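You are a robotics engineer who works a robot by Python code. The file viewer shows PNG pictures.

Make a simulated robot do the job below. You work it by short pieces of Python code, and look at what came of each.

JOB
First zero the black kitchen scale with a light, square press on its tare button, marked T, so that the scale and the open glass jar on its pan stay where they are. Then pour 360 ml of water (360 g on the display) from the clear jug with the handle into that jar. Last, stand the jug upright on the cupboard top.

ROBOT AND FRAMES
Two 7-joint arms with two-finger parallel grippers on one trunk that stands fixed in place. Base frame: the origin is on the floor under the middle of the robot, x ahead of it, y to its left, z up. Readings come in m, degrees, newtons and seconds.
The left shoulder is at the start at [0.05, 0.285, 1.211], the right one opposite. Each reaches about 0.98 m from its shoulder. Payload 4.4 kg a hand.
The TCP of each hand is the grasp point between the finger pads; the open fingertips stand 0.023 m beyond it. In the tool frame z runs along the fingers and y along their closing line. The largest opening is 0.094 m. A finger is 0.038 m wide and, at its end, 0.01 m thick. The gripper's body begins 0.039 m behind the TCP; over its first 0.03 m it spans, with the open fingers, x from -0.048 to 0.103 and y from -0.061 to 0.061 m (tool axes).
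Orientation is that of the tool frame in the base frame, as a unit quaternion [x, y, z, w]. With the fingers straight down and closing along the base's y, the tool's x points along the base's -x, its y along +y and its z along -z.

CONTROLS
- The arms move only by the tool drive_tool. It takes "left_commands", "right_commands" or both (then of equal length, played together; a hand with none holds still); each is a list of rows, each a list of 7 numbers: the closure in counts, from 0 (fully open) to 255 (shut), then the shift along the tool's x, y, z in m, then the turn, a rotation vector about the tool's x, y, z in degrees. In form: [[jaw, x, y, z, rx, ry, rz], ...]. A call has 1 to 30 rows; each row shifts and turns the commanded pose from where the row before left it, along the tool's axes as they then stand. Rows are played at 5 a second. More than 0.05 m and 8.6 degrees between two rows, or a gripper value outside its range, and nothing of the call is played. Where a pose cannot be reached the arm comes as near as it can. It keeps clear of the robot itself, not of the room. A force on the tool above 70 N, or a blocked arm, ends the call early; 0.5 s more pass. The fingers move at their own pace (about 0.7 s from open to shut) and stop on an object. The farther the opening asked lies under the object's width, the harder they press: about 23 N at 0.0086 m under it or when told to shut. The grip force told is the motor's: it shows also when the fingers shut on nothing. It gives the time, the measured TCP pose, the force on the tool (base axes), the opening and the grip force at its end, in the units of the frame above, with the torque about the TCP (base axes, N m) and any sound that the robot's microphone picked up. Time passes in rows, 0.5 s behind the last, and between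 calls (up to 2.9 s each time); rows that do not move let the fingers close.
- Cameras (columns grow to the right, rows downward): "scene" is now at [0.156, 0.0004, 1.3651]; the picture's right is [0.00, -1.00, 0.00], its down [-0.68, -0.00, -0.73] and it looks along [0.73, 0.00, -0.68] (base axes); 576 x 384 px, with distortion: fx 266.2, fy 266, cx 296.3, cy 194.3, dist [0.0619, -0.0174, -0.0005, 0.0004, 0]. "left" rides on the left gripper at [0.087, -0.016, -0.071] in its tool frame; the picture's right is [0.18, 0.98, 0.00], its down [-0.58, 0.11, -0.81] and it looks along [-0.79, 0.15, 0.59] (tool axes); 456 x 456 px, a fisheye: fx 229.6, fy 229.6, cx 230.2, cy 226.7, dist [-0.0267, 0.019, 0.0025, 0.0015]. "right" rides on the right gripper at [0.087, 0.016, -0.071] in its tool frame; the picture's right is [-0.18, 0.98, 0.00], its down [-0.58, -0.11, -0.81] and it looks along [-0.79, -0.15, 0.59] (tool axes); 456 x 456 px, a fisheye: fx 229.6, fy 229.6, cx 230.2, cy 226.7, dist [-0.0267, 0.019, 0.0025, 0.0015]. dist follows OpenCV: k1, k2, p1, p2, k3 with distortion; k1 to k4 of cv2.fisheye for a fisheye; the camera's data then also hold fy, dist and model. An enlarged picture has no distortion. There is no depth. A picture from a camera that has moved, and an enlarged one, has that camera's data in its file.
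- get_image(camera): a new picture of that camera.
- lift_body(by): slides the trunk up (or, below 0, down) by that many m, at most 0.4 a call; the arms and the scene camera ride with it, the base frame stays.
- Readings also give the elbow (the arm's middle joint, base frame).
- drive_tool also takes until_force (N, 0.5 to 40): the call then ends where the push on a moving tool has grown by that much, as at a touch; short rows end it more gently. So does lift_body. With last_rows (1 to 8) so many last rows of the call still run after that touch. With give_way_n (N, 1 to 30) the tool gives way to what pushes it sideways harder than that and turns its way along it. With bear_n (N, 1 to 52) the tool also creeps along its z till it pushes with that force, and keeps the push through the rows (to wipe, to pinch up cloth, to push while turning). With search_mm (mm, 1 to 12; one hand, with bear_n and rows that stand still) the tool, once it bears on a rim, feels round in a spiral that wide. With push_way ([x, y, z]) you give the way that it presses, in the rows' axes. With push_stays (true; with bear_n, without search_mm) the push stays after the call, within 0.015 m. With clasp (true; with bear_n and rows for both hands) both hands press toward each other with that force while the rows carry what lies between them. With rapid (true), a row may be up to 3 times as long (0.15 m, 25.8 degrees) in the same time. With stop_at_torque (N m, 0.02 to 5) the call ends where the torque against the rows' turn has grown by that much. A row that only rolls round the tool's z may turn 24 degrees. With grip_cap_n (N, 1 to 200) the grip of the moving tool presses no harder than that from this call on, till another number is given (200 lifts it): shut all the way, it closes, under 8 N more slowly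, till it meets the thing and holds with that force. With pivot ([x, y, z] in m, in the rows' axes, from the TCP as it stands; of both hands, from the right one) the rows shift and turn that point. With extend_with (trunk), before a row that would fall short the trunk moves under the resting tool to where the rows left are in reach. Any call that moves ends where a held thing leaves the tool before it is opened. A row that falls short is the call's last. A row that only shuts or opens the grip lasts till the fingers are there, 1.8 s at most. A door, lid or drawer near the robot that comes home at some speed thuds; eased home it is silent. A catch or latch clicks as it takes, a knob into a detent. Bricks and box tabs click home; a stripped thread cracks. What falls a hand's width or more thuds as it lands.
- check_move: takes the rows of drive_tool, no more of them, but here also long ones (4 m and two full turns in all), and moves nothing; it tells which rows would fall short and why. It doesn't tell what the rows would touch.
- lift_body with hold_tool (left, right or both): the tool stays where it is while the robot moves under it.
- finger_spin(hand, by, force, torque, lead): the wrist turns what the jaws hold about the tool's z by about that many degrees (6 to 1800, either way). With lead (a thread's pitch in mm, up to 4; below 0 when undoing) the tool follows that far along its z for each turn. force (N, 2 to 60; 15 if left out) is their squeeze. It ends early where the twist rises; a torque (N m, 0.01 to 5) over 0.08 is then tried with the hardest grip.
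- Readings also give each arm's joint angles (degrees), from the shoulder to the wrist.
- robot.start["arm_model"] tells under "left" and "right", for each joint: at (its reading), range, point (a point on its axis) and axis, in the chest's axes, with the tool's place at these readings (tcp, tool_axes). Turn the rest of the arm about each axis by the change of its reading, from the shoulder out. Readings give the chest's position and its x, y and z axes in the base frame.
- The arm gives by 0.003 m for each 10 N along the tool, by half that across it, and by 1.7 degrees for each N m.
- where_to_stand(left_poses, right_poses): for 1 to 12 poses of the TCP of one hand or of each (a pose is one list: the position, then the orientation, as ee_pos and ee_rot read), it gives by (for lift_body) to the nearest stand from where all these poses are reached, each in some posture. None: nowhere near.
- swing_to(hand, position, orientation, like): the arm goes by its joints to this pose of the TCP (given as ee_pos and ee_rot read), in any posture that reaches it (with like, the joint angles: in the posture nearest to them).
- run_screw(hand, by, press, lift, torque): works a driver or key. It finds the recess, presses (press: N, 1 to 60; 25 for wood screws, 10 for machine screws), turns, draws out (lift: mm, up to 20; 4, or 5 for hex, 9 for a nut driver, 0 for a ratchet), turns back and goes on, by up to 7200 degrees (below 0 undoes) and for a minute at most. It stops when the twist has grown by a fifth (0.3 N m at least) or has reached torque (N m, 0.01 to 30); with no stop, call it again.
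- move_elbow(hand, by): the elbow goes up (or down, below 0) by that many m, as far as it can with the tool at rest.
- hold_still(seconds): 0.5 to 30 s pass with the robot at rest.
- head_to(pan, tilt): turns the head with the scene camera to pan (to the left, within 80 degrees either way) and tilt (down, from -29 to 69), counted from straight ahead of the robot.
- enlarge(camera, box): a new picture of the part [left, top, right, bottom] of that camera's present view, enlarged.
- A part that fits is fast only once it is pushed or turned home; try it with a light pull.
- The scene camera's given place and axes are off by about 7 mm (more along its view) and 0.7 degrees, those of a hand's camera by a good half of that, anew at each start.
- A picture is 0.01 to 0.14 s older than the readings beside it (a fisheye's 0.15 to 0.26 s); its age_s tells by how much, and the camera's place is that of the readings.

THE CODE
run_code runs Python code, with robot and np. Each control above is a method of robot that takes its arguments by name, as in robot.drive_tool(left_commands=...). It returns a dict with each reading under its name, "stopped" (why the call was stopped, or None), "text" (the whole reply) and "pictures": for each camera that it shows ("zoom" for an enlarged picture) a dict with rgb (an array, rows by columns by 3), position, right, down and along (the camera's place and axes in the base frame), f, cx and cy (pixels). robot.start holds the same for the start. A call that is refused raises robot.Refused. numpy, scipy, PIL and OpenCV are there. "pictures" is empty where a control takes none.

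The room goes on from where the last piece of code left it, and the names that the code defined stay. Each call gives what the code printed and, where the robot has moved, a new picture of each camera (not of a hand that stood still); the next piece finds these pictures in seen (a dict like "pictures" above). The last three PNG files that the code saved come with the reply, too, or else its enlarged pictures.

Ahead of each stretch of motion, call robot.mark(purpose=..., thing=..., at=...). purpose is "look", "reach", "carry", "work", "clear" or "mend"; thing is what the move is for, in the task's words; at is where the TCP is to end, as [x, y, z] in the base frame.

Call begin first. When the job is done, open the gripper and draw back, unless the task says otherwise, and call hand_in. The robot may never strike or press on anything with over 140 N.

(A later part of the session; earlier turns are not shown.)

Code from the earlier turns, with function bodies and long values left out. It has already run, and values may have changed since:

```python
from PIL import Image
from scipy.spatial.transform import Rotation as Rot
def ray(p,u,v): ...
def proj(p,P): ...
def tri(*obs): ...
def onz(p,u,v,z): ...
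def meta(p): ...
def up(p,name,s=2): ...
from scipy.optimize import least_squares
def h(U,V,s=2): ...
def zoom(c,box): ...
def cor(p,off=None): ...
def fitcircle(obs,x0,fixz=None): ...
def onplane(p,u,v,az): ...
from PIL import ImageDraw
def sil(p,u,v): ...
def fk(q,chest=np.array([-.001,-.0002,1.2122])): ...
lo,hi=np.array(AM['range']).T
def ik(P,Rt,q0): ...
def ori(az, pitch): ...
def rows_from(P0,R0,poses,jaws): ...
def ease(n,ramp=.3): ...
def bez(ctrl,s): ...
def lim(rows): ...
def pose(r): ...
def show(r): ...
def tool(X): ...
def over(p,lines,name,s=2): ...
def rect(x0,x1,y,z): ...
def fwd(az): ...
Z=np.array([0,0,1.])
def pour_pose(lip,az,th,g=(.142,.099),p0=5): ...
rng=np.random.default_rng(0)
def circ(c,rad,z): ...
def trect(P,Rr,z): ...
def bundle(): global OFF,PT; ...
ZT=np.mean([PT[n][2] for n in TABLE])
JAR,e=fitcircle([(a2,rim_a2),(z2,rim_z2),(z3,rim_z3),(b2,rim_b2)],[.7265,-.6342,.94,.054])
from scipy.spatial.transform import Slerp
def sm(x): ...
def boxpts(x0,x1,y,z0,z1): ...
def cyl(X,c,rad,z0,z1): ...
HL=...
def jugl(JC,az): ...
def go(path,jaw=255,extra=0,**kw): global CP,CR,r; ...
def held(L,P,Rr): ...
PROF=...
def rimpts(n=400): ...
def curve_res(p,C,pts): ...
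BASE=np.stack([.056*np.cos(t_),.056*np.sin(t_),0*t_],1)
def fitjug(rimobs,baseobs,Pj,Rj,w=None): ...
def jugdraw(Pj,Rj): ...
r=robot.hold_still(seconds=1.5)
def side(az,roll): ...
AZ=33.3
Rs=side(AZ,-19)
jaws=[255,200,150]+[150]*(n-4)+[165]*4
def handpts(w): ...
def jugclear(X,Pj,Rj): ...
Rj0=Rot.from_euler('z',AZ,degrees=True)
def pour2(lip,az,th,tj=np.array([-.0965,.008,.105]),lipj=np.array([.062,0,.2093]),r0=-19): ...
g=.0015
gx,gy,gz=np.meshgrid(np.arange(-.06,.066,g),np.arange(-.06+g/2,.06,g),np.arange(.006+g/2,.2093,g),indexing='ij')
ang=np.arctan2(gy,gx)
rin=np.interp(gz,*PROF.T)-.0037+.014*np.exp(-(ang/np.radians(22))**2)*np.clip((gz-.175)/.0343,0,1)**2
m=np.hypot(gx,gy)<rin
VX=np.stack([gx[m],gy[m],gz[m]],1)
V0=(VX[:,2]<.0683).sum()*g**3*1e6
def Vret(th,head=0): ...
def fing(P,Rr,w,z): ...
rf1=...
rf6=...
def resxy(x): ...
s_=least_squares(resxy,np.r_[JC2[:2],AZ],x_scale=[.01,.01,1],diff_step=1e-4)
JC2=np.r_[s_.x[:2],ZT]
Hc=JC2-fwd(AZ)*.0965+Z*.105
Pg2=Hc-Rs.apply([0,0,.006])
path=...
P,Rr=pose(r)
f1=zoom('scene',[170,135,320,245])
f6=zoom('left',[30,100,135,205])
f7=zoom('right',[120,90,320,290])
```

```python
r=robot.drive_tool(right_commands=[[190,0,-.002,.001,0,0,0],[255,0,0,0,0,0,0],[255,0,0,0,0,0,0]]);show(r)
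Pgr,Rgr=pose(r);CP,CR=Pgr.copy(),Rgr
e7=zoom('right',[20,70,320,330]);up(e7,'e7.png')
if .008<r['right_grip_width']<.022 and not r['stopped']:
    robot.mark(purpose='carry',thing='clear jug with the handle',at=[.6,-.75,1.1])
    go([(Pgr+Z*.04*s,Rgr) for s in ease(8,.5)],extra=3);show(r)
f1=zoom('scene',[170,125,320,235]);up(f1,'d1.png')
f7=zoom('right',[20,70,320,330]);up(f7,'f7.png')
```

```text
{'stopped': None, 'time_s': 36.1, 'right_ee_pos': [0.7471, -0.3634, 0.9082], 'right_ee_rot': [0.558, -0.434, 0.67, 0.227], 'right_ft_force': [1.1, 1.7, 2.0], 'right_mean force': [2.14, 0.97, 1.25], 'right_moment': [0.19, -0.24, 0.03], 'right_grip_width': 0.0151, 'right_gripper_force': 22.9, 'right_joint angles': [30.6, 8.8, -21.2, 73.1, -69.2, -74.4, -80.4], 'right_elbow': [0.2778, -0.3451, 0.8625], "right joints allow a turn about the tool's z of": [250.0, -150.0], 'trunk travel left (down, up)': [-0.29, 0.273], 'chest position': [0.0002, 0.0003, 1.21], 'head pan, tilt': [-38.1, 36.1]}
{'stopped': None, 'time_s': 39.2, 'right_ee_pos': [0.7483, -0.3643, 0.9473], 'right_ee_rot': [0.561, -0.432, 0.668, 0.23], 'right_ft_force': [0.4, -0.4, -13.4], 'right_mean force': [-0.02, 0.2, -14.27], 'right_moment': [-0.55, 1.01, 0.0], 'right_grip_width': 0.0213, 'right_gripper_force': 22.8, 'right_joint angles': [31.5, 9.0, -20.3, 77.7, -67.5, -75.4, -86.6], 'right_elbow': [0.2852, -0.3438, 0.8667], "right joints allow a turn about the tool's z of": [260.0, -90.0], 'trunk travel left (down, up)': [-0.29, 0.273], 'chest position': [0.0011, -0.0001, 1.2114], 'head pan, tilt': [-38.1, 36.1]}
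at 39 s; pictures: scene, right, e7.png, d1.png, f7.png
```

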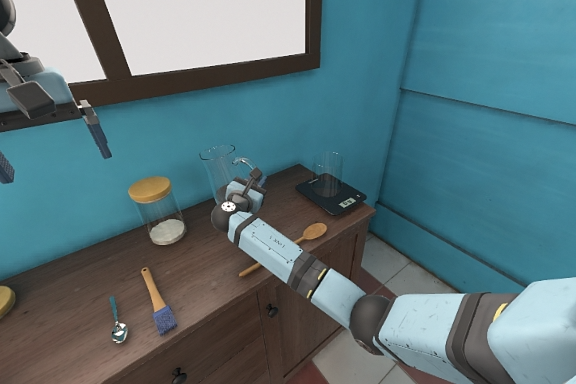

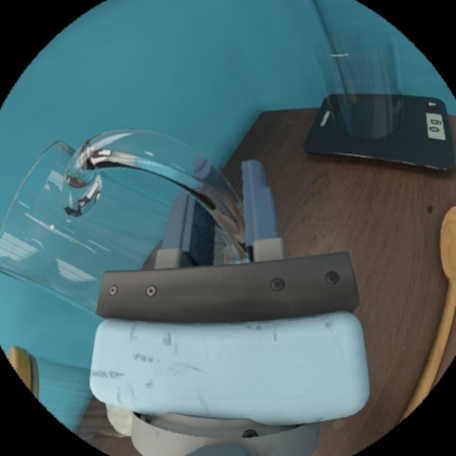

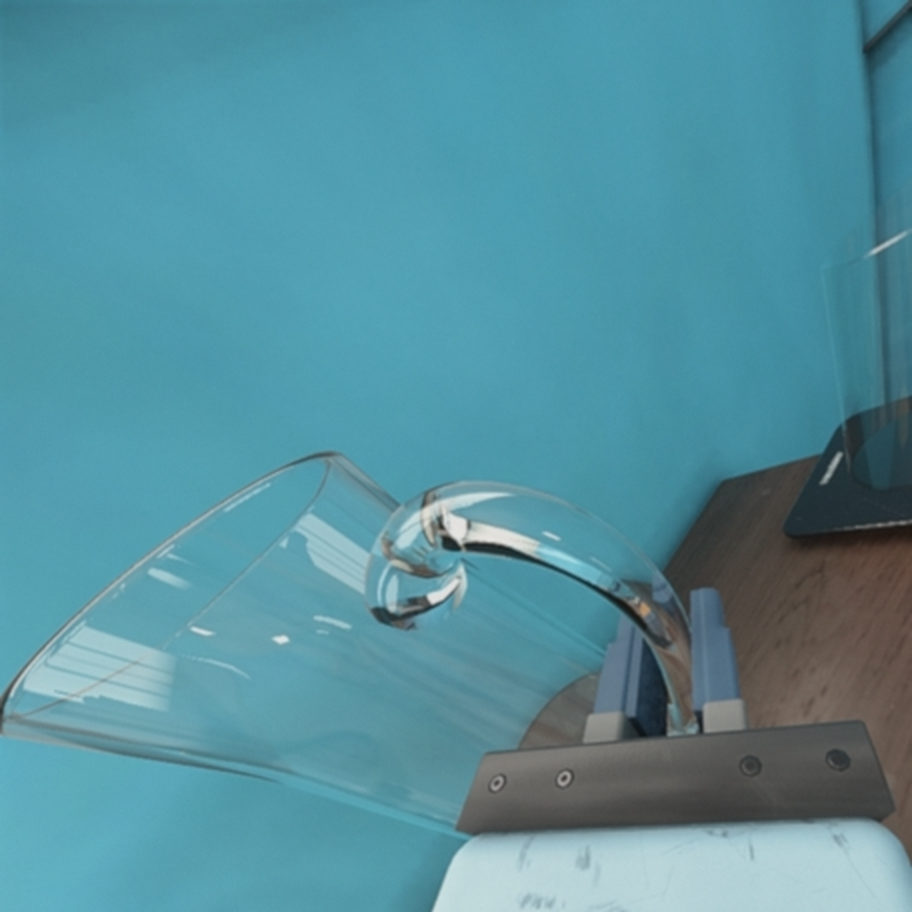

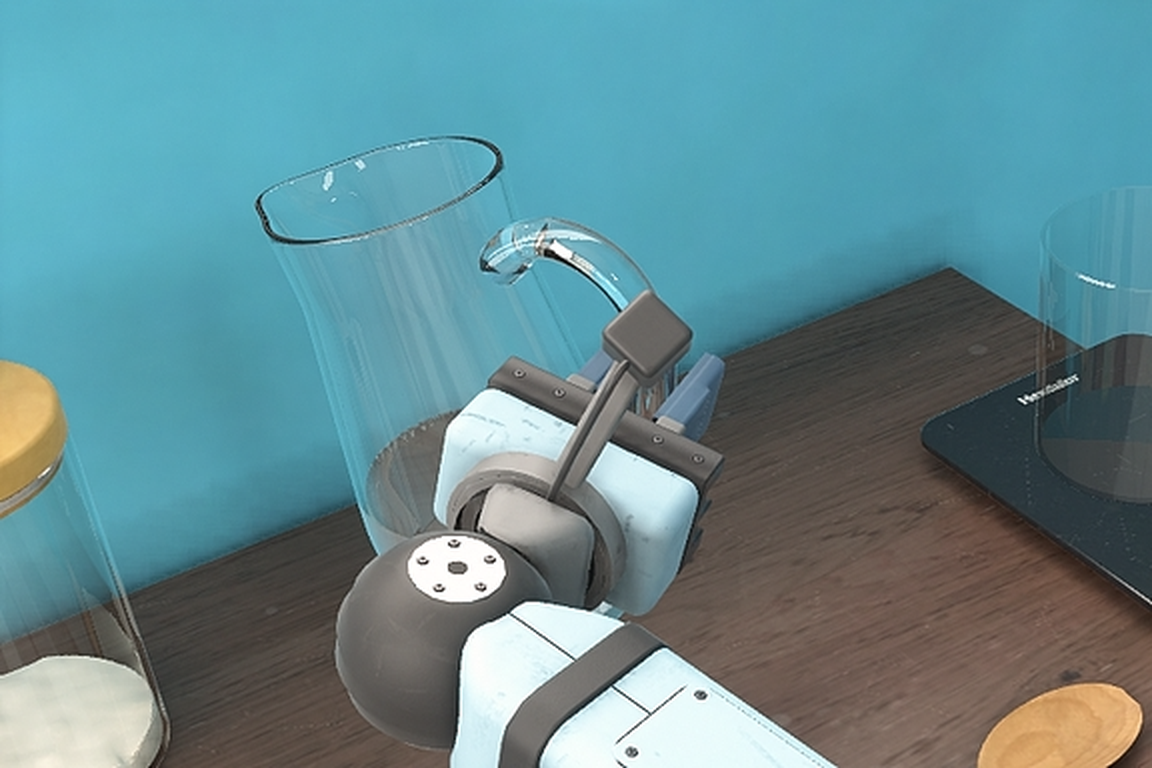

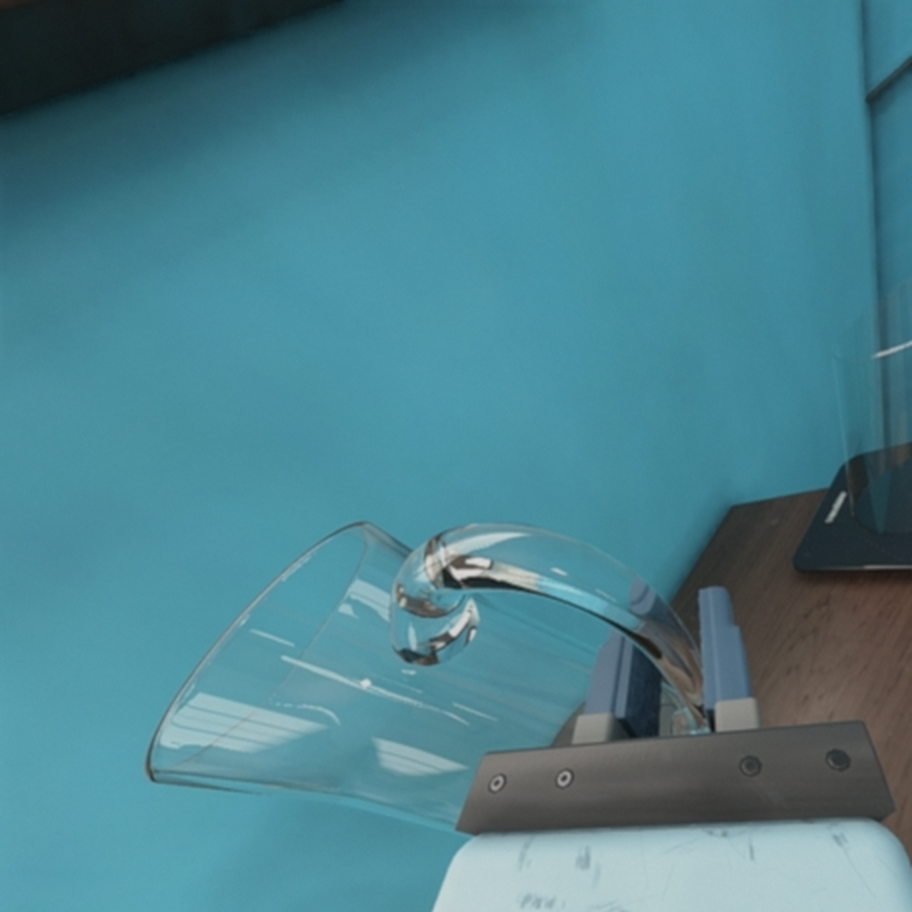

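```python
def fitjug(rimobs,baseobs,Pj,Rj,Pt=None,sg=6.,pts3=()):
    def un(x): return Pj+x[:3],Rj*Rot.from_rotvec(x[3:])
    def res(x):
        p0,r0=un(x);o=[]
        for p,pts in rimobs:o+=curve_res(p,r0.apply(rimpts())+p0,pts)
        for p,pts in baseobs:o+=curve_res(p,r0.apply(BASE)+p0,pts)
        if Pt is not None:
            y=r0.inv().apply(Pt-p0);o+=[(y[0]+np.interp(y[2],HL[::-1,1],HL[::-1,0]))/.0015,(y[1]-.005)/.003]
        return np.r_[o,x[5]/np.radians(sg),x[3]/np.radians(sg)]
    s=least_squares(res,np.zeros(6)+1e-4,x_scale=.01,jac='3-point');print(np.round(s.fun,1));return un(s.x)
P,Rr=pose(r)
rf1=[h(*q) for q in [(257,207),(272,237),(300,243),(360,235),(420,218),(475,190),(500,160),(480,141),(440,136),(380,149),(320,170),(275,186)]]
rf7=[h(*q) for q in [(148,772),(160,735),(190,680),(235,620),(290,565),(340,528),(364,526),(362,560),(335,622),(290,688),(230,755)]]
Pj,Rj=fitjug([(f1,rf1),(f7,rf7)],[],JC2-fwd(AZ)*.02+Z*.02,Rj0*Rot.from_euler('y',11,degrees=True),P)
print(Pj,Rj.as_euler('ZYX',degrees=True),'lowest',(Rj.apply(BASE)+Pj)[:,2].min(),'TCP in jug',Rj.inv().apply(P-Pj))
over(f1,jugdraw(Pj,Rj),'d1.png');over(f7,jugdraw(Pj,Rj),'f7.png')
f6=zoom('left',[25,100,140,215]);over(f6,jugdraw(Pj,Rj),'f6.png')
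```

```text
[ 1.7  1.8  1.4  1.1 -0.6 -2.1 -3.2 -0.5 -1.7 -1.2 -1.1 -1.7  1.4 -0.1
  0.4  0.4 -0.6 -0.8 -2.  -1.3  1.5  0.9  4.9  2.9 -1.1 -0.1 -0.1]
[ 0.8078 -0.3305  0.8226] [32.3941 12.1442 -0.8016] lowest 0.8108002007227818 TCP in jug [-0.0931  0.0018  0.1076]
at 39 s; pictures: d1.png, f7.png, f6.png
```

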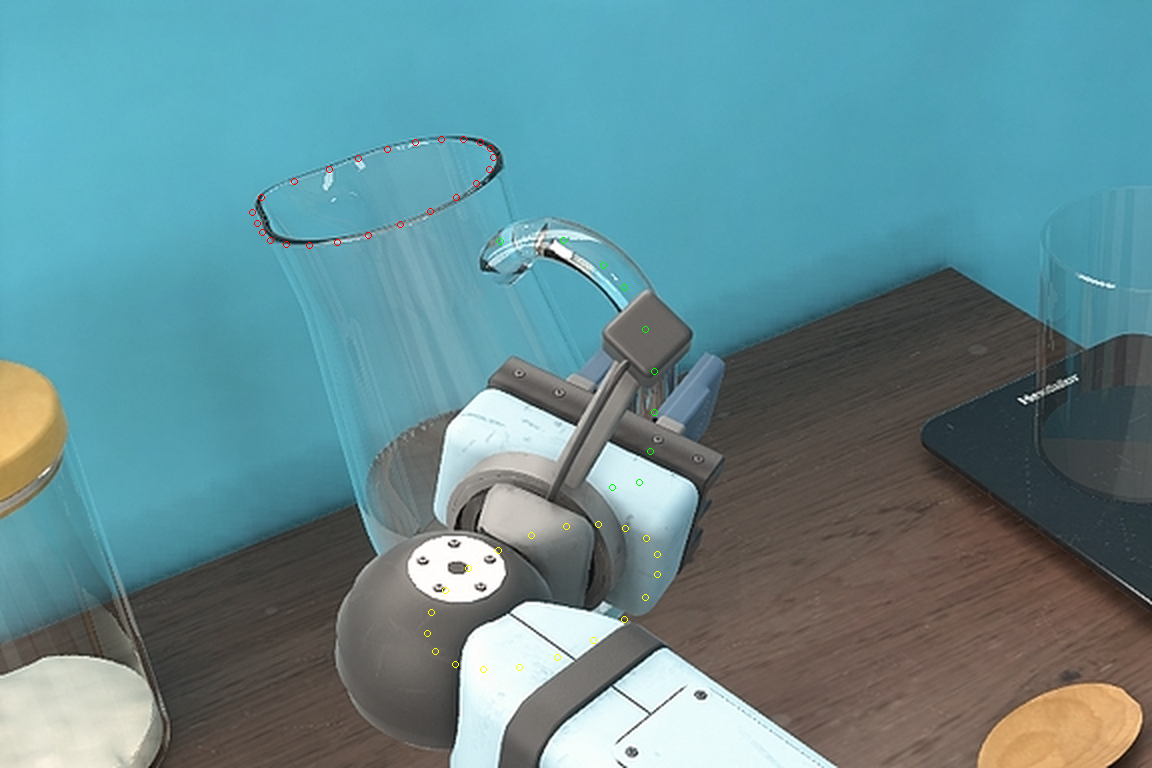

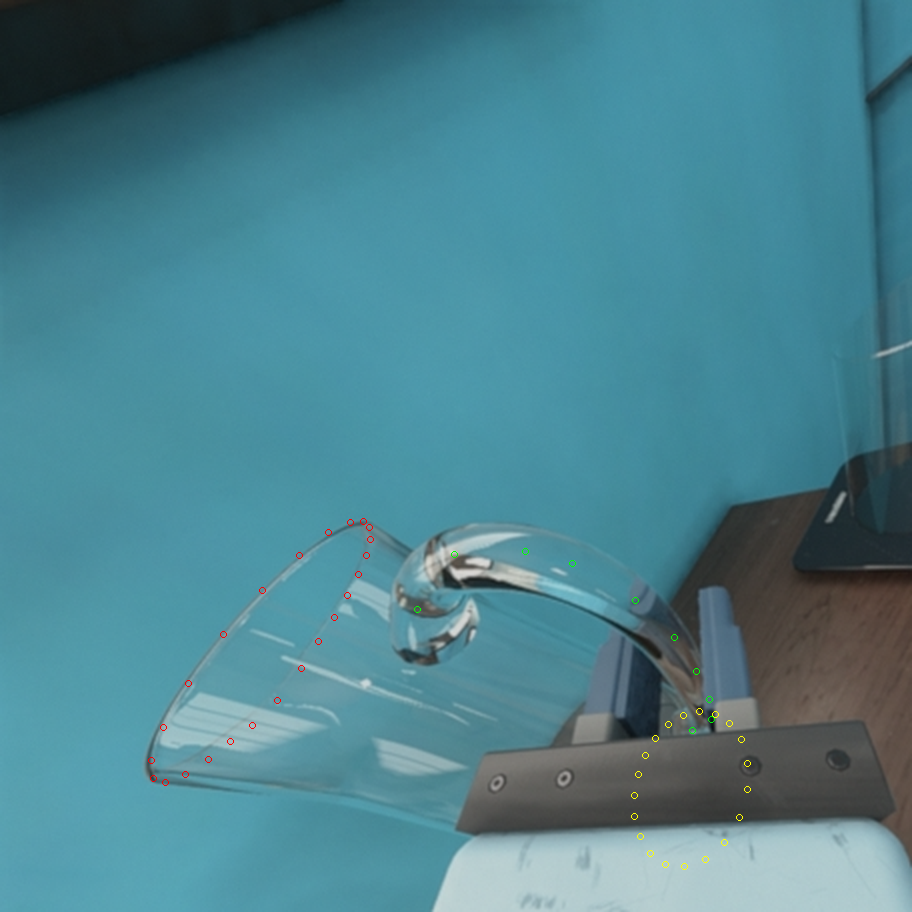

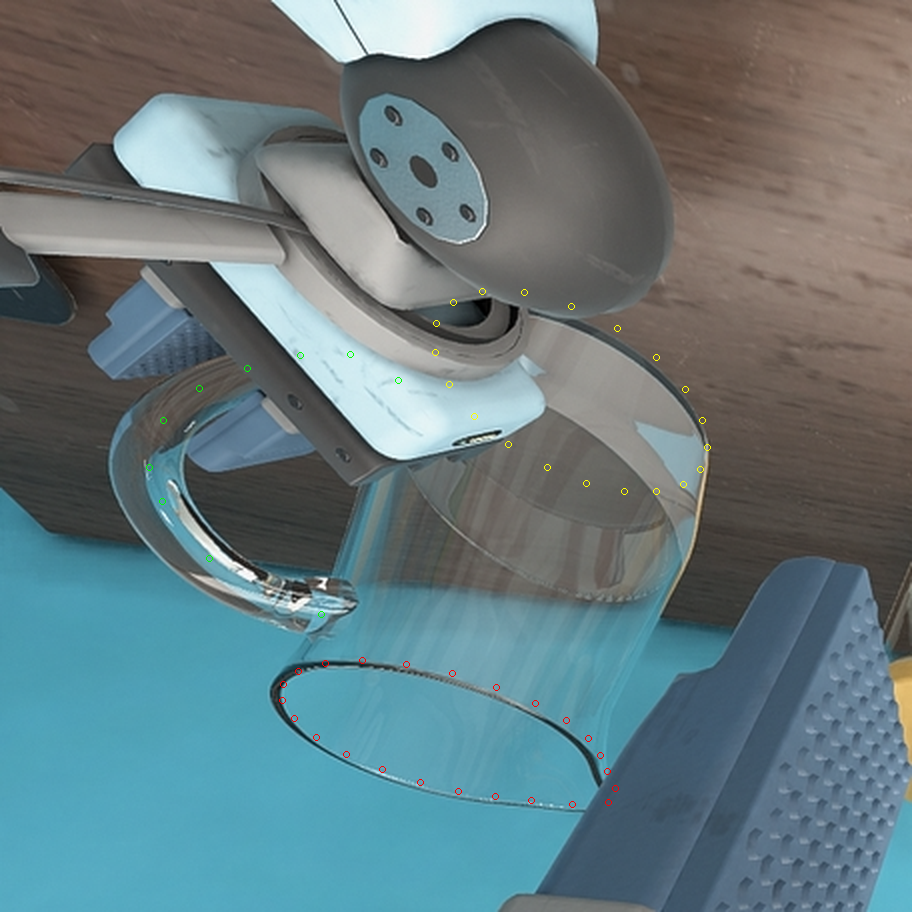

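```python
def rollof(Rr):
    z=Rr.apply([0,0,1]);az=np.degrees(np.arctan2(z[1],z[0]))+90;x=Rr.apply([1,0,0]);return az,np.degrees(np.arctan2(x@fwd(az),x[2])),np.degrees(np.arcsin(z[2]))
print(rollof(Rr),rollof(CR))
TJ=np.array([-.0955,.004,.108]);LIP=np.array([.061,0,.2093])
tt=np.linspace(-np.pi,np.pi,48)
JS=np.concatenate([np.stack([np.interp(hh,*PROF.T)*np.cos(tt),np.interp(hh,*PROF.T)*np.sin(tt),hh+0*tt],1) for hh in np.linspace(0,.2,28)]+[rimpts(48)])
def jugof(p,rr,dl):
    az,ro,_=rollof(rr);Rjj=Rot.from_euler('ZY',[az,ro+19+dl],degrees=True);return p-Rjj.apply(TJ),Rjj
PAZ=45.
LIPXY=np.r_[JAR[:2],0]-fwd(PAZ)*.016
def tcp_for(lip,roll,dl): return lip+Rot.from_euler('ZY',[PAZ,roll+19+dl],degrees=True).apply(TJ-LIP),side(PAZ,roll)
Pe,Re=tcp_for(LIPXY+Z*1.04,23,6);print(Pe)
n=26;ss=ease(n,.3);az0,ro0,_=rollof(CR)
sl=Slerp([0,1],Rot.concatenate([side(az0,ro0).inv()*CR,Rot.identity()]))
path=[(bez([CP,CP+[-.04,0,.13],[.575,-.52,1.13],Pe],s),side(az0+(PAZ-az0)*s,ro0+(23-ro0)*s)*sl(min(1,s))) for s in ss]
rows=rows_from(CP,CR,path,255);print(lim(rows),robot.check_move(right_commands=rows+rows_from(Pe,Re,[tcp_for(LIPXY+Z*.97,a,0) for a in(45,55,62,68)],255))['text'])
q=np.array(r['right_joint angles'])
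for p,rr in path+[tcp_for(LIPXY+Z*.968,a,0) for a in(45,55,62,68)]:
    q,e=ik(p,rr,q);o=[]
    for dl in(0,13):
        a,b=jugof(p,rr,dl);X=b.apply(JS)+a;o+=[cyl(X,JAR,.056,.8,.943),X[:,2].min()]
    print(p,np.round(o,3),q.round(),round(e,1),fk(q)[2][3].round(2))
```

```text
(np.float64(33.402637059822595), np.float64(-18.599068935465098), np.float64(-0.12719437665862768)) (np.float64(33.408329262722006), np.float64(-19.1583010278676), np.float64(0.04061665919492141))
[ 0.5828 -0.7717  1.0885]
(26, np.float64(0.0311), np.float64(2.15)) every row is in reach
[ 0.7465 -0.3634  0.9501] [0.222 0.842 0.207 0.811] [ 32.   9. -20.  77. -68. -75. -86.] 0.0 [ 0.28 -0.34  0.87]
[ 0.7446 -0.3636  0.9557] [0.221 0.846 0.206 0.815] [ 31.   9. -20.  79. -67. -75. -88.] 0.0 [ 0.28 -0.35  0.87]
[ 0.7414 -0.3643  0.9646] [0.219 0.852 0.203 0.822] [ 31.  10. -20.  80. -66. -75. -90.] 0.0 [ 0.28 -0.35  0.87]
[ 0.7366 -0.366   0.9762] [0.215 0.86  0.198 0.831] [ 31.  10. -20.  82. -66. -76. -93.] 0.0 [ 0.28 -0.35  0.87]
[ 0.7302 -0.3694  0.9895] [0.209 0.87  0.192 0.841] [ 31.  11. -20.  85. -64. -76. -97.] 0.0 [ 0.28 -0.36  0.87]
[ 0.7222 -0.3749  1.0038] [0.201 0.879 0.182 0.852] [  30.   12.  -19.   88.  -63.  -76. -101.] 0.0 [ 0.27 -0.37  0.87]
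[ 0.7128 -0.3827  1.0182] [0.189 0.889 0.171 0.862] [  30.   13.  -19.   91.  -61.  -76. -105.] 0.0 [ 0.27 -0.37  0.87]
[ 0.7025 -0.3928  1.032 ] [0.175 0.898 0.157 0.873] [  29.   15.  -18.   94.  -59.  -77. -110.] 0.0 [ 0.26 -0.39  0.87]
[ 0.6917 -0.4049  1.0445] [0.16  0.906 0.142 0.882] [  28.   17.  -17.   98.  -57.  -77. -114.] 0.0 [ 0.26 -0.4   0.87]
[ 0.6806 -0.4191  1.0559] [0.143 0.913 0.126 0.89 ] [  28.   19.  -16.  100.  -54.  -77. -117.] 0.0 [ 0.25 -0.41  0.87]
[ 0.6693 -0.4352  1.066 ] [0.124 0.919 0.108 0.897] [  27.   21.  -15.  103.  -51.  -77. -121.] 0.0 [ 0.24 -0.43  0.87]
[ 0.6581 -0.4533  1.075 ] [0.105 0.924 0.09  0.904] [  26.   23.  -14.  106.  -48.  -76. -124.] 0.0 [ 0.23 -0.45  0.87]
[ 0.647  -0.4732  1.0827] [0.085 0.928 0.072 0.909] [  24.   26.  -12.  108.  -45.  -76. -127.] 0.0 [ 0.22 -0.47  0.87]
[ 0.6363 -0.4949  1.0891] [0.066 0.931 0.054 0.913] [  23.   29.  -10.  109.  -42.  -75. -129.] 0.0 [ 0.21 -0.48  0.88]
[ 0.6261 -0.5184  1.0943] [0.047 0.933 0.039 0.916] [  21.   32.   -8.  111.  -39.  -74. -131.] 0.0 [ 0.2  -0.5   0.89]
[ 0.6166 -0.5436  1.0983] [0.03  0.933 0.027 0.918] [  19.   35.   -6.  112.  -35.  -72. -133.] 0.0 [ 0.18 -0.52  0.89]
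[ 0.6079 -0.5706  1.1009] [0.016 0.933 0.018 0.92 ] [  17.   38.   -3.  112.  -32.  -70. -134.] 0.0 [ 0.17 -0.54  0.9 ]
[ 0.6002 -0.5991  1.1023] [0.006 0.932 0.014 0.92 ] [  15.   42.   -0.  111.  -29.  -68. -135.] 0.0 [ 0.15 -0.56  0.91]
[ 0.5937 -0.6293  1.1024] [0.004 0.929 0.015 0.919] [  12.   45.    3.  110.  -25.  -65. -136.] 0.0 [ 0.13 -0.58  0.93]
[ 0.5887 -0.6599  1.1012] [0.007 0.926 0.02  0.917] [  10.   48.    5.  108.  -23.  -61. -136.] 0.0 [ 0.12 -0.6   0.94]
[ 0.5852 -0.6895  1.0991] [0.015 0.922 0.026 0.914] [   8.   50.    8.  106.  -21.  -58. -136.] 0.0 [ 0.1  -0.61  0.95]
[ 0.5833 -0.7166  1.0963] [0.024 0.918 0.034 0.911] [   6.   52.   10.  104.  -19.  -54. -137.] 0.0 [ 0.09 -0.62  0.96]
[ 0.5826 -0.7395  1.0934] [0.034 0.914 0.042 0.908] [   5.   54.   11.  101.  -18.  -51. -137.] 0.0 [ 0.09 -0.63  0.97]
[ 0.5825 -0.757   1.0908] [0.041 0.91  0.048 0.905] [   4.   55.   11.   99.  -17.  -49. -137.] 0.0 [ 0.09 -0.63  0.98]
[ 0.5827 -0.7679  1.0891] [0.047 0.908 0.052 0.904] [   4.   55.   12.   97.  -17.  -47. -137.] 0.0 [ 0.08 -0.63  0.98]
[ 0.5828 -0.7717  1.0885] [0.049 0.907 0.053 0.903] [   4.   56.   12.   97.  -17.  -47. -137.] 0.0 [ 0.08 -0.63  0.98]
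[ 0.5972 -0.7573  1.0643] [ 0.017  0.881 -0.009  0.893] [   5.   60.    2.   95.  -21.  -49. -148.] 0.0 [ 0.09 -0.65  1.01]
[ 0.6107 -0.7437  1.0905] [ 0.025  0.916 -0.004  0.932] [  10.   64.   -3.   96.  -18.  -53. -157.] 0.0 [ 0.1  -0.66  1.03]
[ 0.622  -0.7324  1.1067] [0.025 0.941 0.    0.943] [  15.   65.   -8.   96.  -16.  -55. -165.] 0.0 [ 0.11 -0.66  1.04]
[ 0.6328 -0.7217  1.119 ] [0.025 0.961 0.004 0.947] [  20.   65.  -12.   96.  -15.  -57. -172.] 0.0 [ 0.13 -0.66  1.05]
at 39 s; pictures: scene
```

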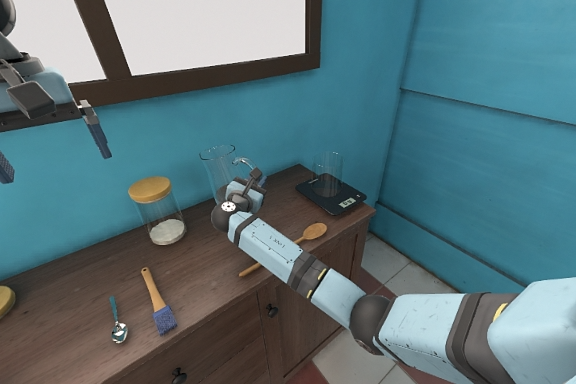

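```python
path=[(bez([CP,CP+[-.04,0,.14],[.555,-.56,1.20],Pe],s),side(az0+(PAZ-az0)*s,ro0+(23-ro0)*s)*sl(min(1,s))) for s in ss]
mc=min(cyl(b.apply(JS)+a,JAR,.056,.8,.943) for p,rr in path for a,b in (jugof(p,rr,0),jugof(p,rr,13)))
rows=rows_from(CP,CR,path,255);ck=robot.check_move(right_commands=rows)['text'];print(mc,lim(rows),ck)
if mc>.03 and 'every row' in ck:
    robot.mark(purpose='carry',thing='clear jug with the handle',at=Pe.tolist())
    go(path);show(r);P,Rr=pose(r);print(P-CP,rollof(Rr))
    f1=zoom('scene',[280,80,440,225]);over(f1,jugdraw(*jugof(P,Rr,6)),'d1.png')
    f7=zoom('right',[20,70,320,330]);over(f7,jugdraw(*jugof(P,Rr,6)),'f7.png')
```

```text
0.025040598713529462 (26, np.float64(0.0294), np.float64(2.15)) every row is in reach
at 39 s; pictures: scene
```

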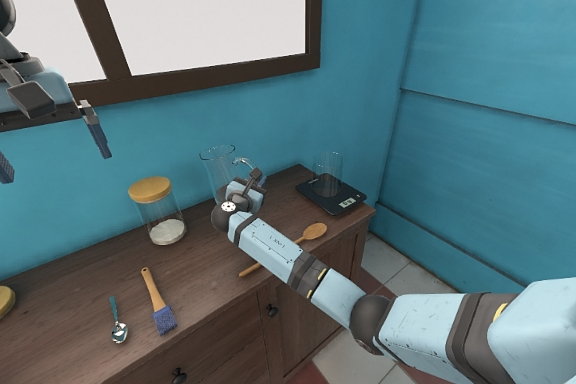

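```python
path=[(bez([CP,CP+[-.04,0,.14],[.54,-.62,1.21],Pe],s),side(az0+(PAZ-az0)*s,ro0+(23-ro0)*s)*sl(min(1,s))) for s in ss]
mc=min(cyl(b.apply(JS)+a,JAR,.056,.8,.943) for p,rr in path for a,b in (jugof(p,rr,0),jugof(p,rr,13)))
rows=rows_from(CP,CR,path,255);ck=robot.check_move(right_commands=rows)['text'];print(mc,lim(rows),ck)
if mc>.03 and 'every row' in ck:
    robot.mark(purpose='carry',thing='clear jug with the handle',at=Pe.tolist())
    go(path);show(r);P,Rr=pose(r);print(P-CP,rollof(Rr))
    f1=zoom('scene',[280,80,440,225]);over(f1,jugdraw(*jugof(P,Rr,6)),'d1.png')
    f7=zoom('right',[20,70,320,330]);over(f7,jugdraw(*jugof(P,Rr,6)),'f7.png')
```

```text
0.031183680517663185 (26, np.float64(0.029), np.float64(2.15)) every row is in reach
{'stopped': None, 'time_s': 44.9, 'right_ee_pos': [0.5845, -0.7715, 1.0891], 'right_ee_rot': [0.696, -0.135, 0.584, 0.395], 'right_ft_force': [-0.2, 1.4, -14.5], 'right_moment': [-0.37, 0.44, -0.02], 'right_grip_width': 0.0162, 'right_gripper_force': 22.5, 'right_joint angles': [4.5, 53.8, 13.4, 97.3, -15.7, -46.5, -140.7], 'right_elbow': [0.0879, -0.6273, 0.9703], "right joints allow a turn about the tool's z of": [360.0, -70.0], 'trunk travel left (down, up)': [-0.29, 0.273], 'chest position': [0.0014, -0.0011, 1.2124], 'head pan, tilt': [-38.1, 36.1]}
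[0.0017 0.0002 0.0006] (np.float64(44.94966654370048), np.float64(23.096457868721462), np.float64(-0.31865476238192453))
at 45 s; pictures: scene, right, d1.png, f7.png
```

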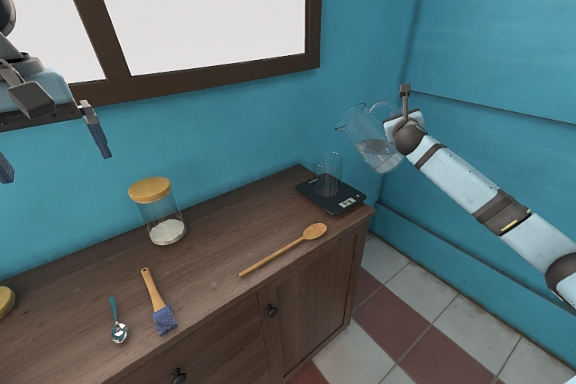

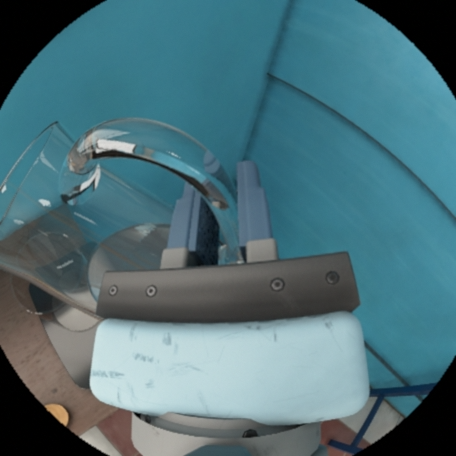

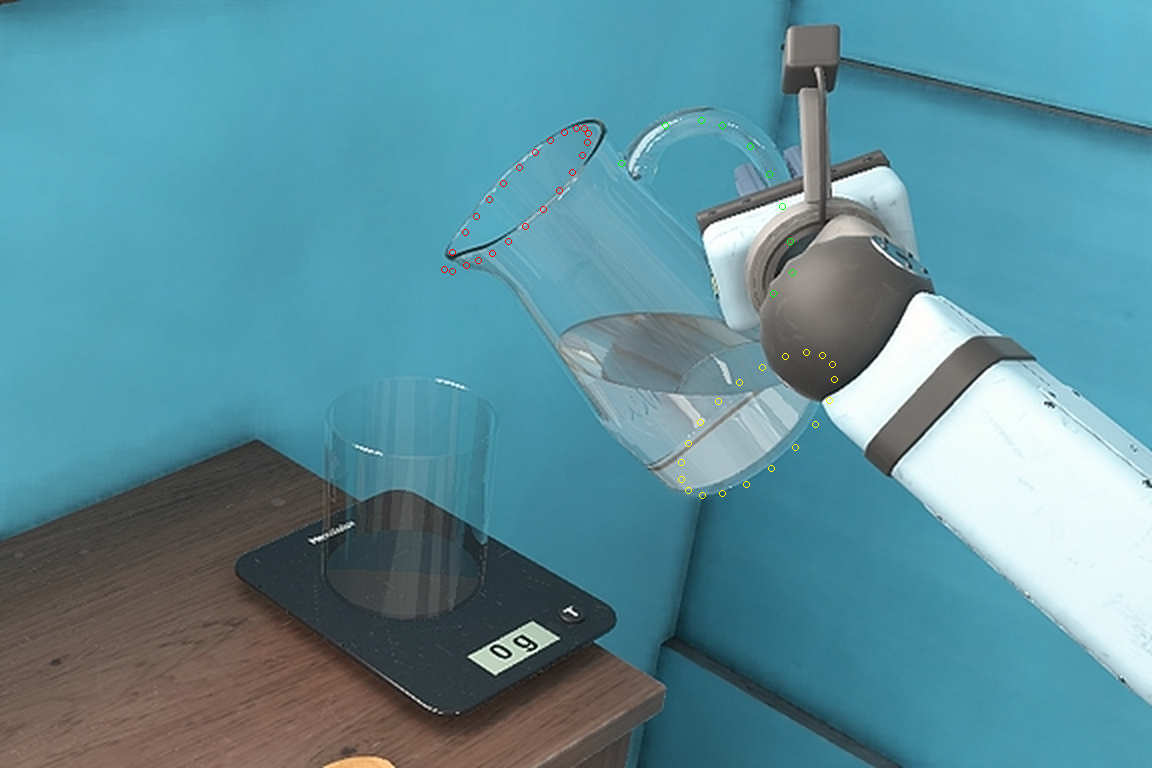

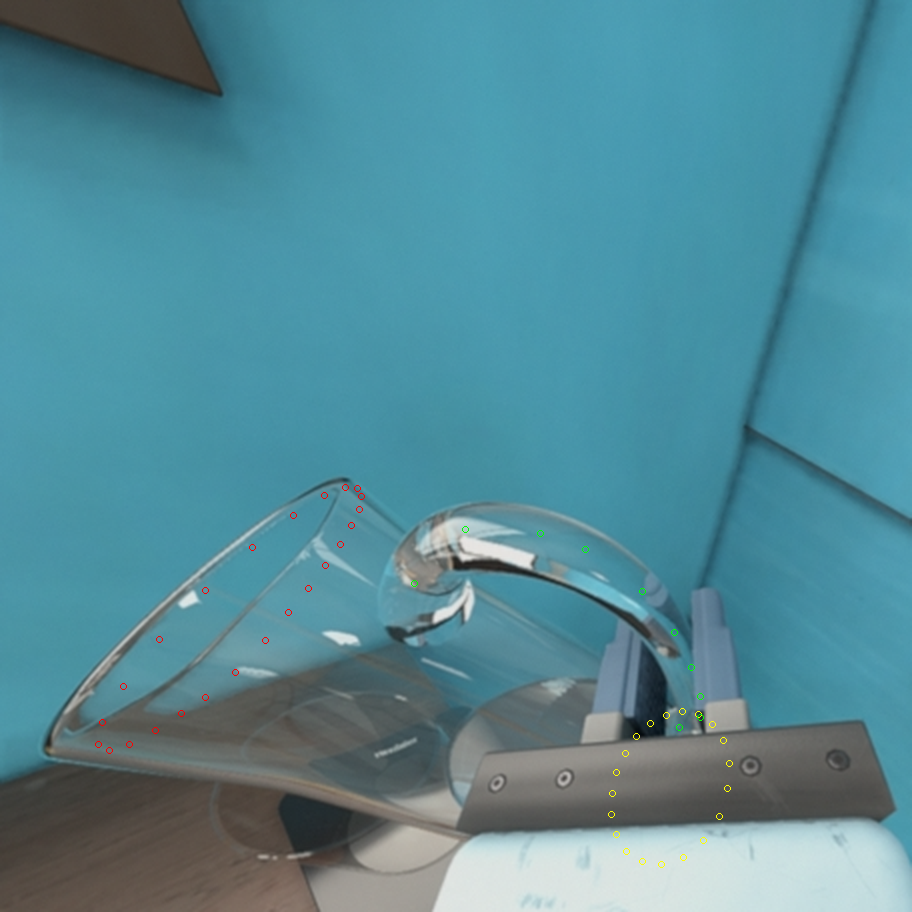

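```python
k1=zoom('scene',[322,92,412,178])
k2=robot.get_image(camera='right')['pictures']['right'];k2['cam']='right'
rf1=[h(*q) for q in [(447,255),(480,247),(520,223),(560,191),(595,152),(605,128),(595,120),(560,134),(520,163),(480,204),(460,234)]]
rf7=[h(*q) for q in [(48,745),(80,692),(130,637),(200,575),(270,520),(320,487),(346,480),(325,522),(280,574),(200,648),(120,712)]]
bf1=[h(*q) for q in [(700,496),(740,486),(780,457),(808,425)]]
Pj,Rj=fitjug([(f1,rf1),(f7,rf7)],[(f1,bf1)],*jugof(P,Rr,3),P)
print(Pj,Rj.as_euler('ZYX',degrees=True),'TCP in jug',Rj.inv().apply(P-Pj),'lip',Rj.apply(LIP)+Pj,LIPXY)
jl=[([p],'cyan') for p in circ(JAR,JAR[3],JAR[2])[::3]]
over(k1,jugdraw(Pj,Rj)+jl,'k1.png');over(k2,jugdraw(Pj,Rj)+jl,'k2.png');over(f7,jugdraw(Pj,Rj)+jl,'f7.png')
```

```text
[-0.1 -1.4 -0.1 -0.4 -1.  -1.   0.7  1.4  1.4  1.2  2.4 -1.8 -0.8  0.8
  0.7  0.6  0.4 -2.3 -2.1 -0.2 -1.1  0.8  1.8 -0.3  0.1  0.1  2.2  0.4
  0.6  0. ]
[ 0.5804 -0.7754  0.9409] [49.8793 42.4587  3.4483] TCP in jug [-0.0959  0.0062  0.1129] lip [ 0.7099 -0.6413  1.0539] [ 0.7129 -0.6472  0.    ]
at 45 s; pictures: k1.png, k2.png, f7.png
```

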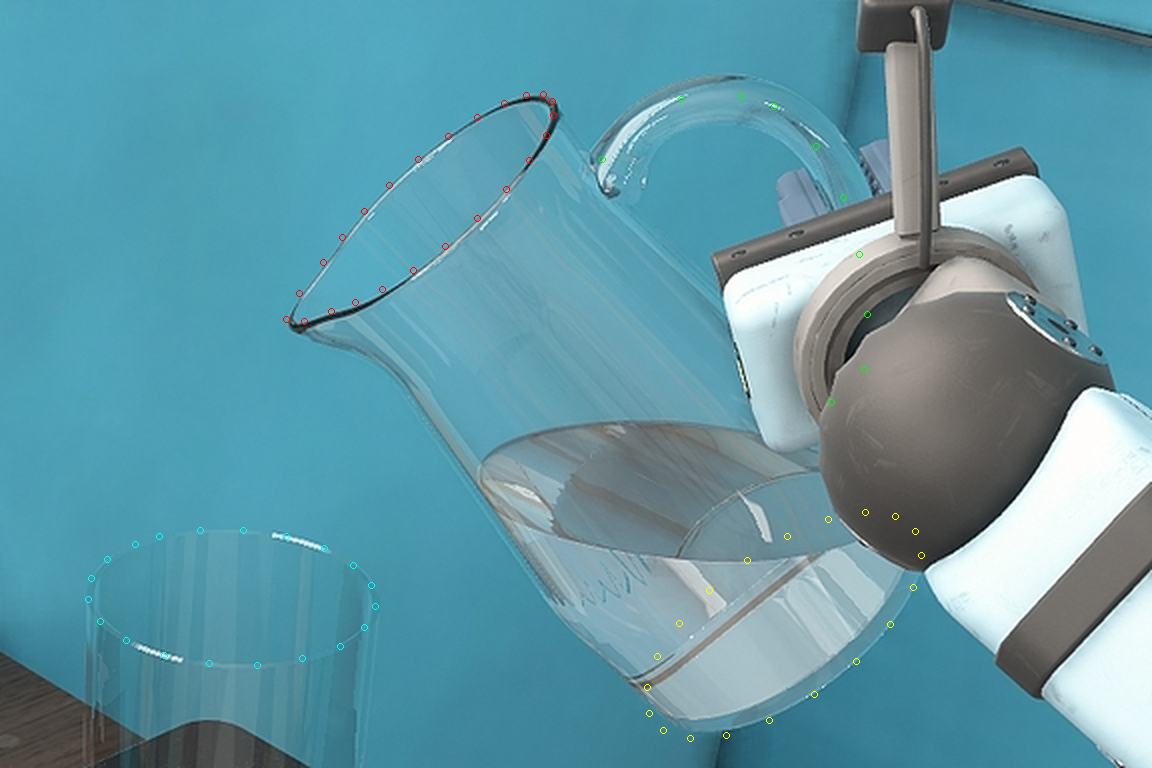

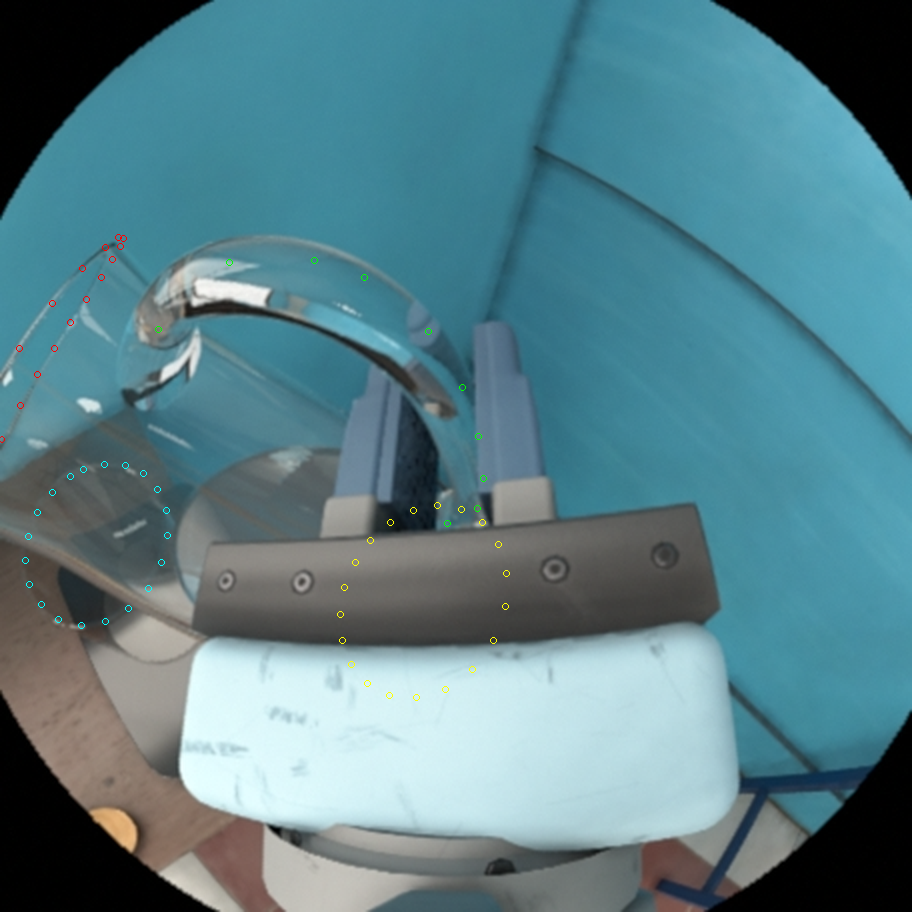

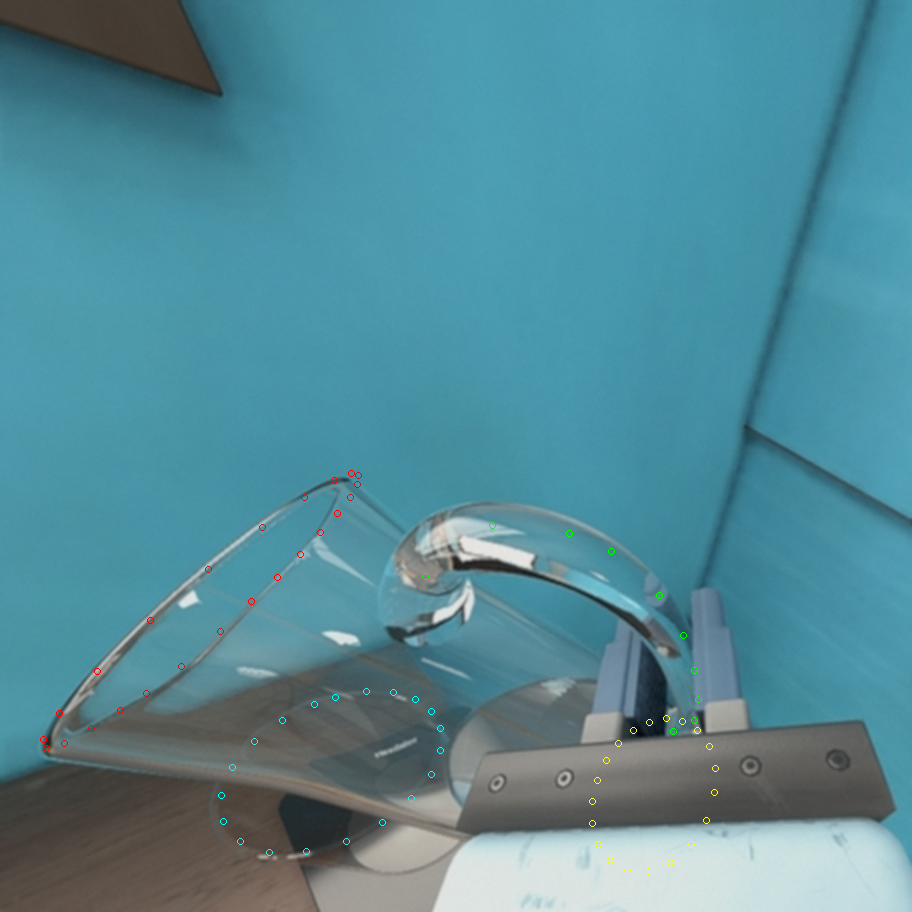

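```python
lip0=np.array([.711,-.6435,1.052]);LT=Rr.inv().apply(lip0-P)
def atlip(lip,roll): rr=side(PAZ,roll);return np.array(lip)-rr.apply(LT),rr
lipc=CP+CR.apply(LT);LIPT=LIPXY+Z*.970+(CP-P)
path=[atlip(lipc+(LIPT-lipc)*s,23+21*s) for s in ease(14,.5)];ROLL=44.
print(min(cyl(b.apply(JS)+a,JAR,.056,.8,.943) for p,rr in path for a,b in (jugof(p,rr,0),jugof(p,rr,3))))
robot.mark(purpose='work',thing='pour water from the jug into the jar',at=atlip(LIPT,58)[0].tolist())
go(path);show(r);P,Rr=pose(r);print(P+Rr.apply(LT),rollof(Rr))
k1=zoom('scene',[285,105,435,220]);over(k1,[([P+Rr.apply(LT)],'red')],'k1.png')
f7=zoom('right',[20,70,320,330]);over(f7,[([P+Rr.apply(LT)],'red'),([np.r_[(P+Rr.apply(LT))[:2],JAR[2]]],'yellow')]+jl,'f7.png')
```

```text
0.01755430242788706
{'stopped': None, 'time_s': 48.8, 'right_ee_pos': [0.6027, -0.7567, 1.0686], 'right_ee_rot': [0.708, -0.005, 0.503, 0.495], 'right_ft_force': [1.0, -0.5, -14.3], 'right_moment': [-0.08, 0.19, 0.0], 'right_grip_width': 0.0153, 'right_gripper_force': 22.8, 'right_joint angles': [6.4, 58.5, 3.3, 95.5, -20.2, -49.1, -150.2], 'right_elbow': [0.0941, -0.6451, 0.9963], "right joints allow a turn about the tool's z of": [360.0, -50.0], 'trunk travel left (down, up)': [-0.29, 0.273], 'chest position': [0.0006, -0.0019, 1.213], 'head pan, tilt': [-38.1, 36.1]}
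[ 0.711  -0.6463  0.9694] (np.float64(45.05465048410547), np.float64(44.136252446661736), np.float64(-0.1866244368314835))
at 49 s; pictures: scene, right, k1.png, f7.png
```

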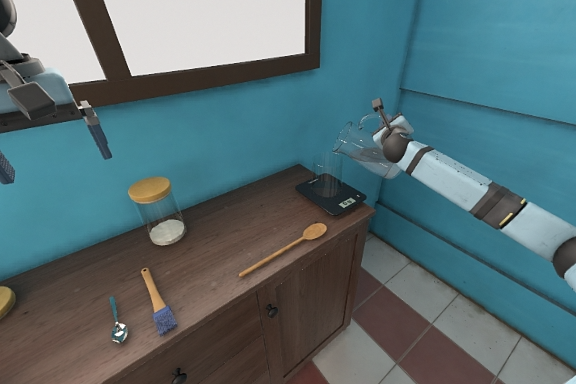

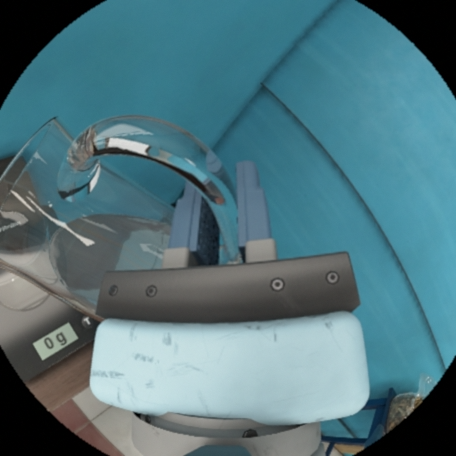

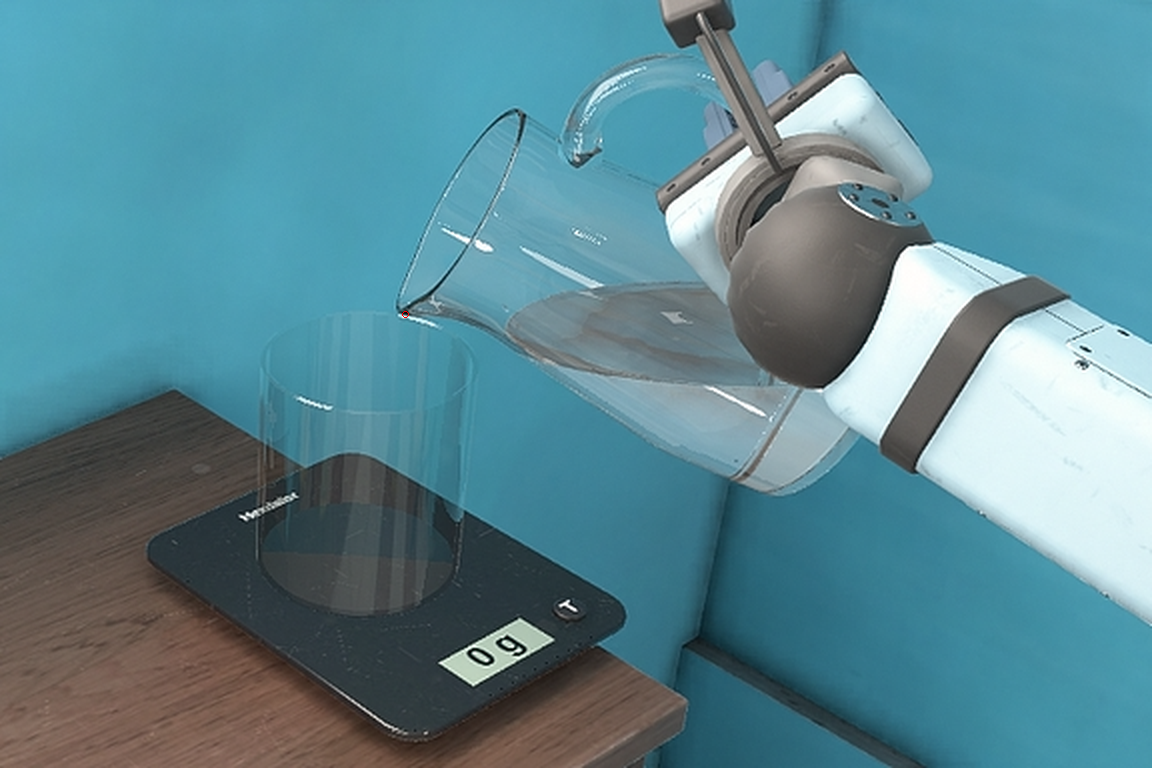

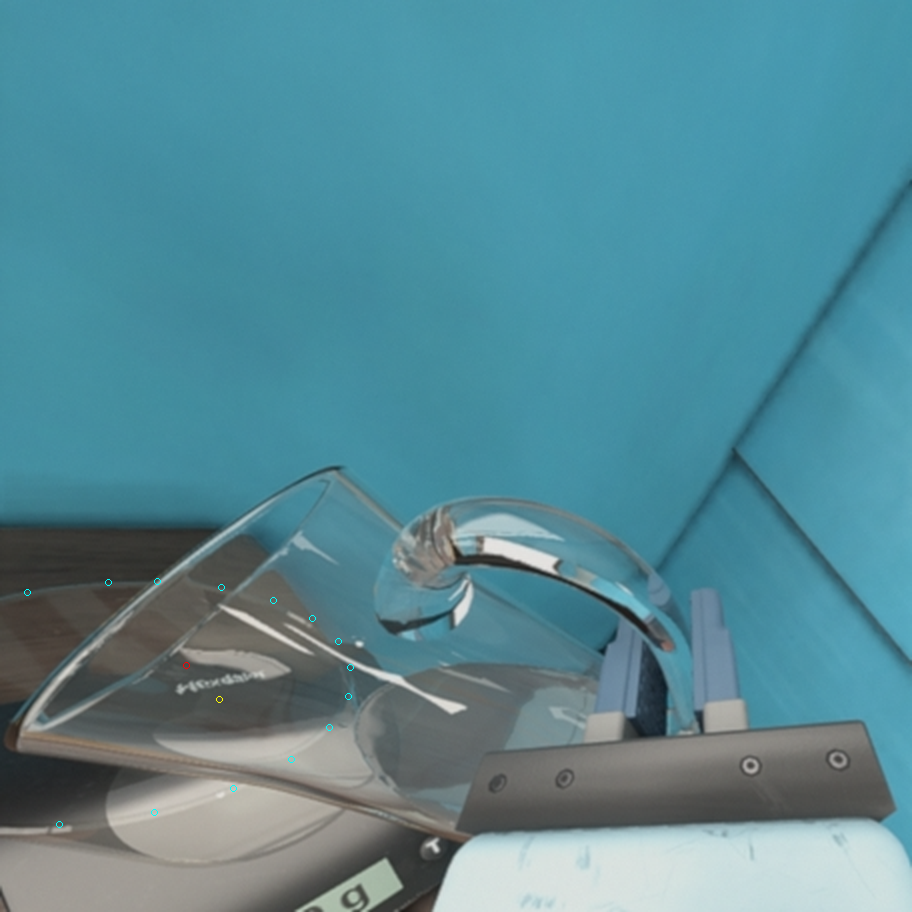

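```python
LOG=[]
def disp():
    p=zoom('scene',[330,190,366,214]);LOG.append((r['time_s'],rollof(pose(r)[1])[1],p['rgb']))
def sheet(k=6):
    L=LOG[-k:];im=Image.new('RGB',(288*3,192*((len(L)+2)//3)))
    for i,(t,a,rgb) in enumerate(L):
        c=Image.fromarray(rgb).resize((288,192));ImageDraw.Draw(c).text((4,4),'t %.1f roll %.2f'%(t,a),fill='yellow');im.paste(c,(288*(i%3),192*(i//3)))
    im.save('sheet.png')
def tip(to,n,ramp=.2,extra=0):
    global ROLL
    go([atlip(LIPT,ROLL+(to-ROLL)*s) for s in ease(n,ramp)],extra=extra);ROLL=to;disp()
tip(53,20);show(r)
k1=zoom('scene',[285,105,435,220]);up(k1,'k1.png');sheet()
```

```text
{'stopped': None, 'time_s': 53.7, 'right_ee_pos': [0.6164, -0.7432, 1.0923], 'right_ee_rot': [0.707, 0.053, 0.459, 0.535], 'right_ft_force': [0.2, -0.1, -13.5], 'right_moment': [0.06, 0.06, -0.01], 'right_grip_width': 0.0153, 'right_gripper_force': 22.8, 'right_joint angles': [12.5, 67.1, -8.3, 96.1, -16.5, -54.4, -152.4], 'right_elbow': [0.1062, -0.6715, 1.0538], "right joints allow a turn about the tool's z of": [360.0, -30.0], 'trunk travel left (down, up)': [-0.29, 0.273], 'chest position': [0.0006, -0.0018, 1.2126], 'head pan, tilt': [-38.1, 36.1]}
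at 54 s; pictures: scene, right, k1.png, sheet.png
```

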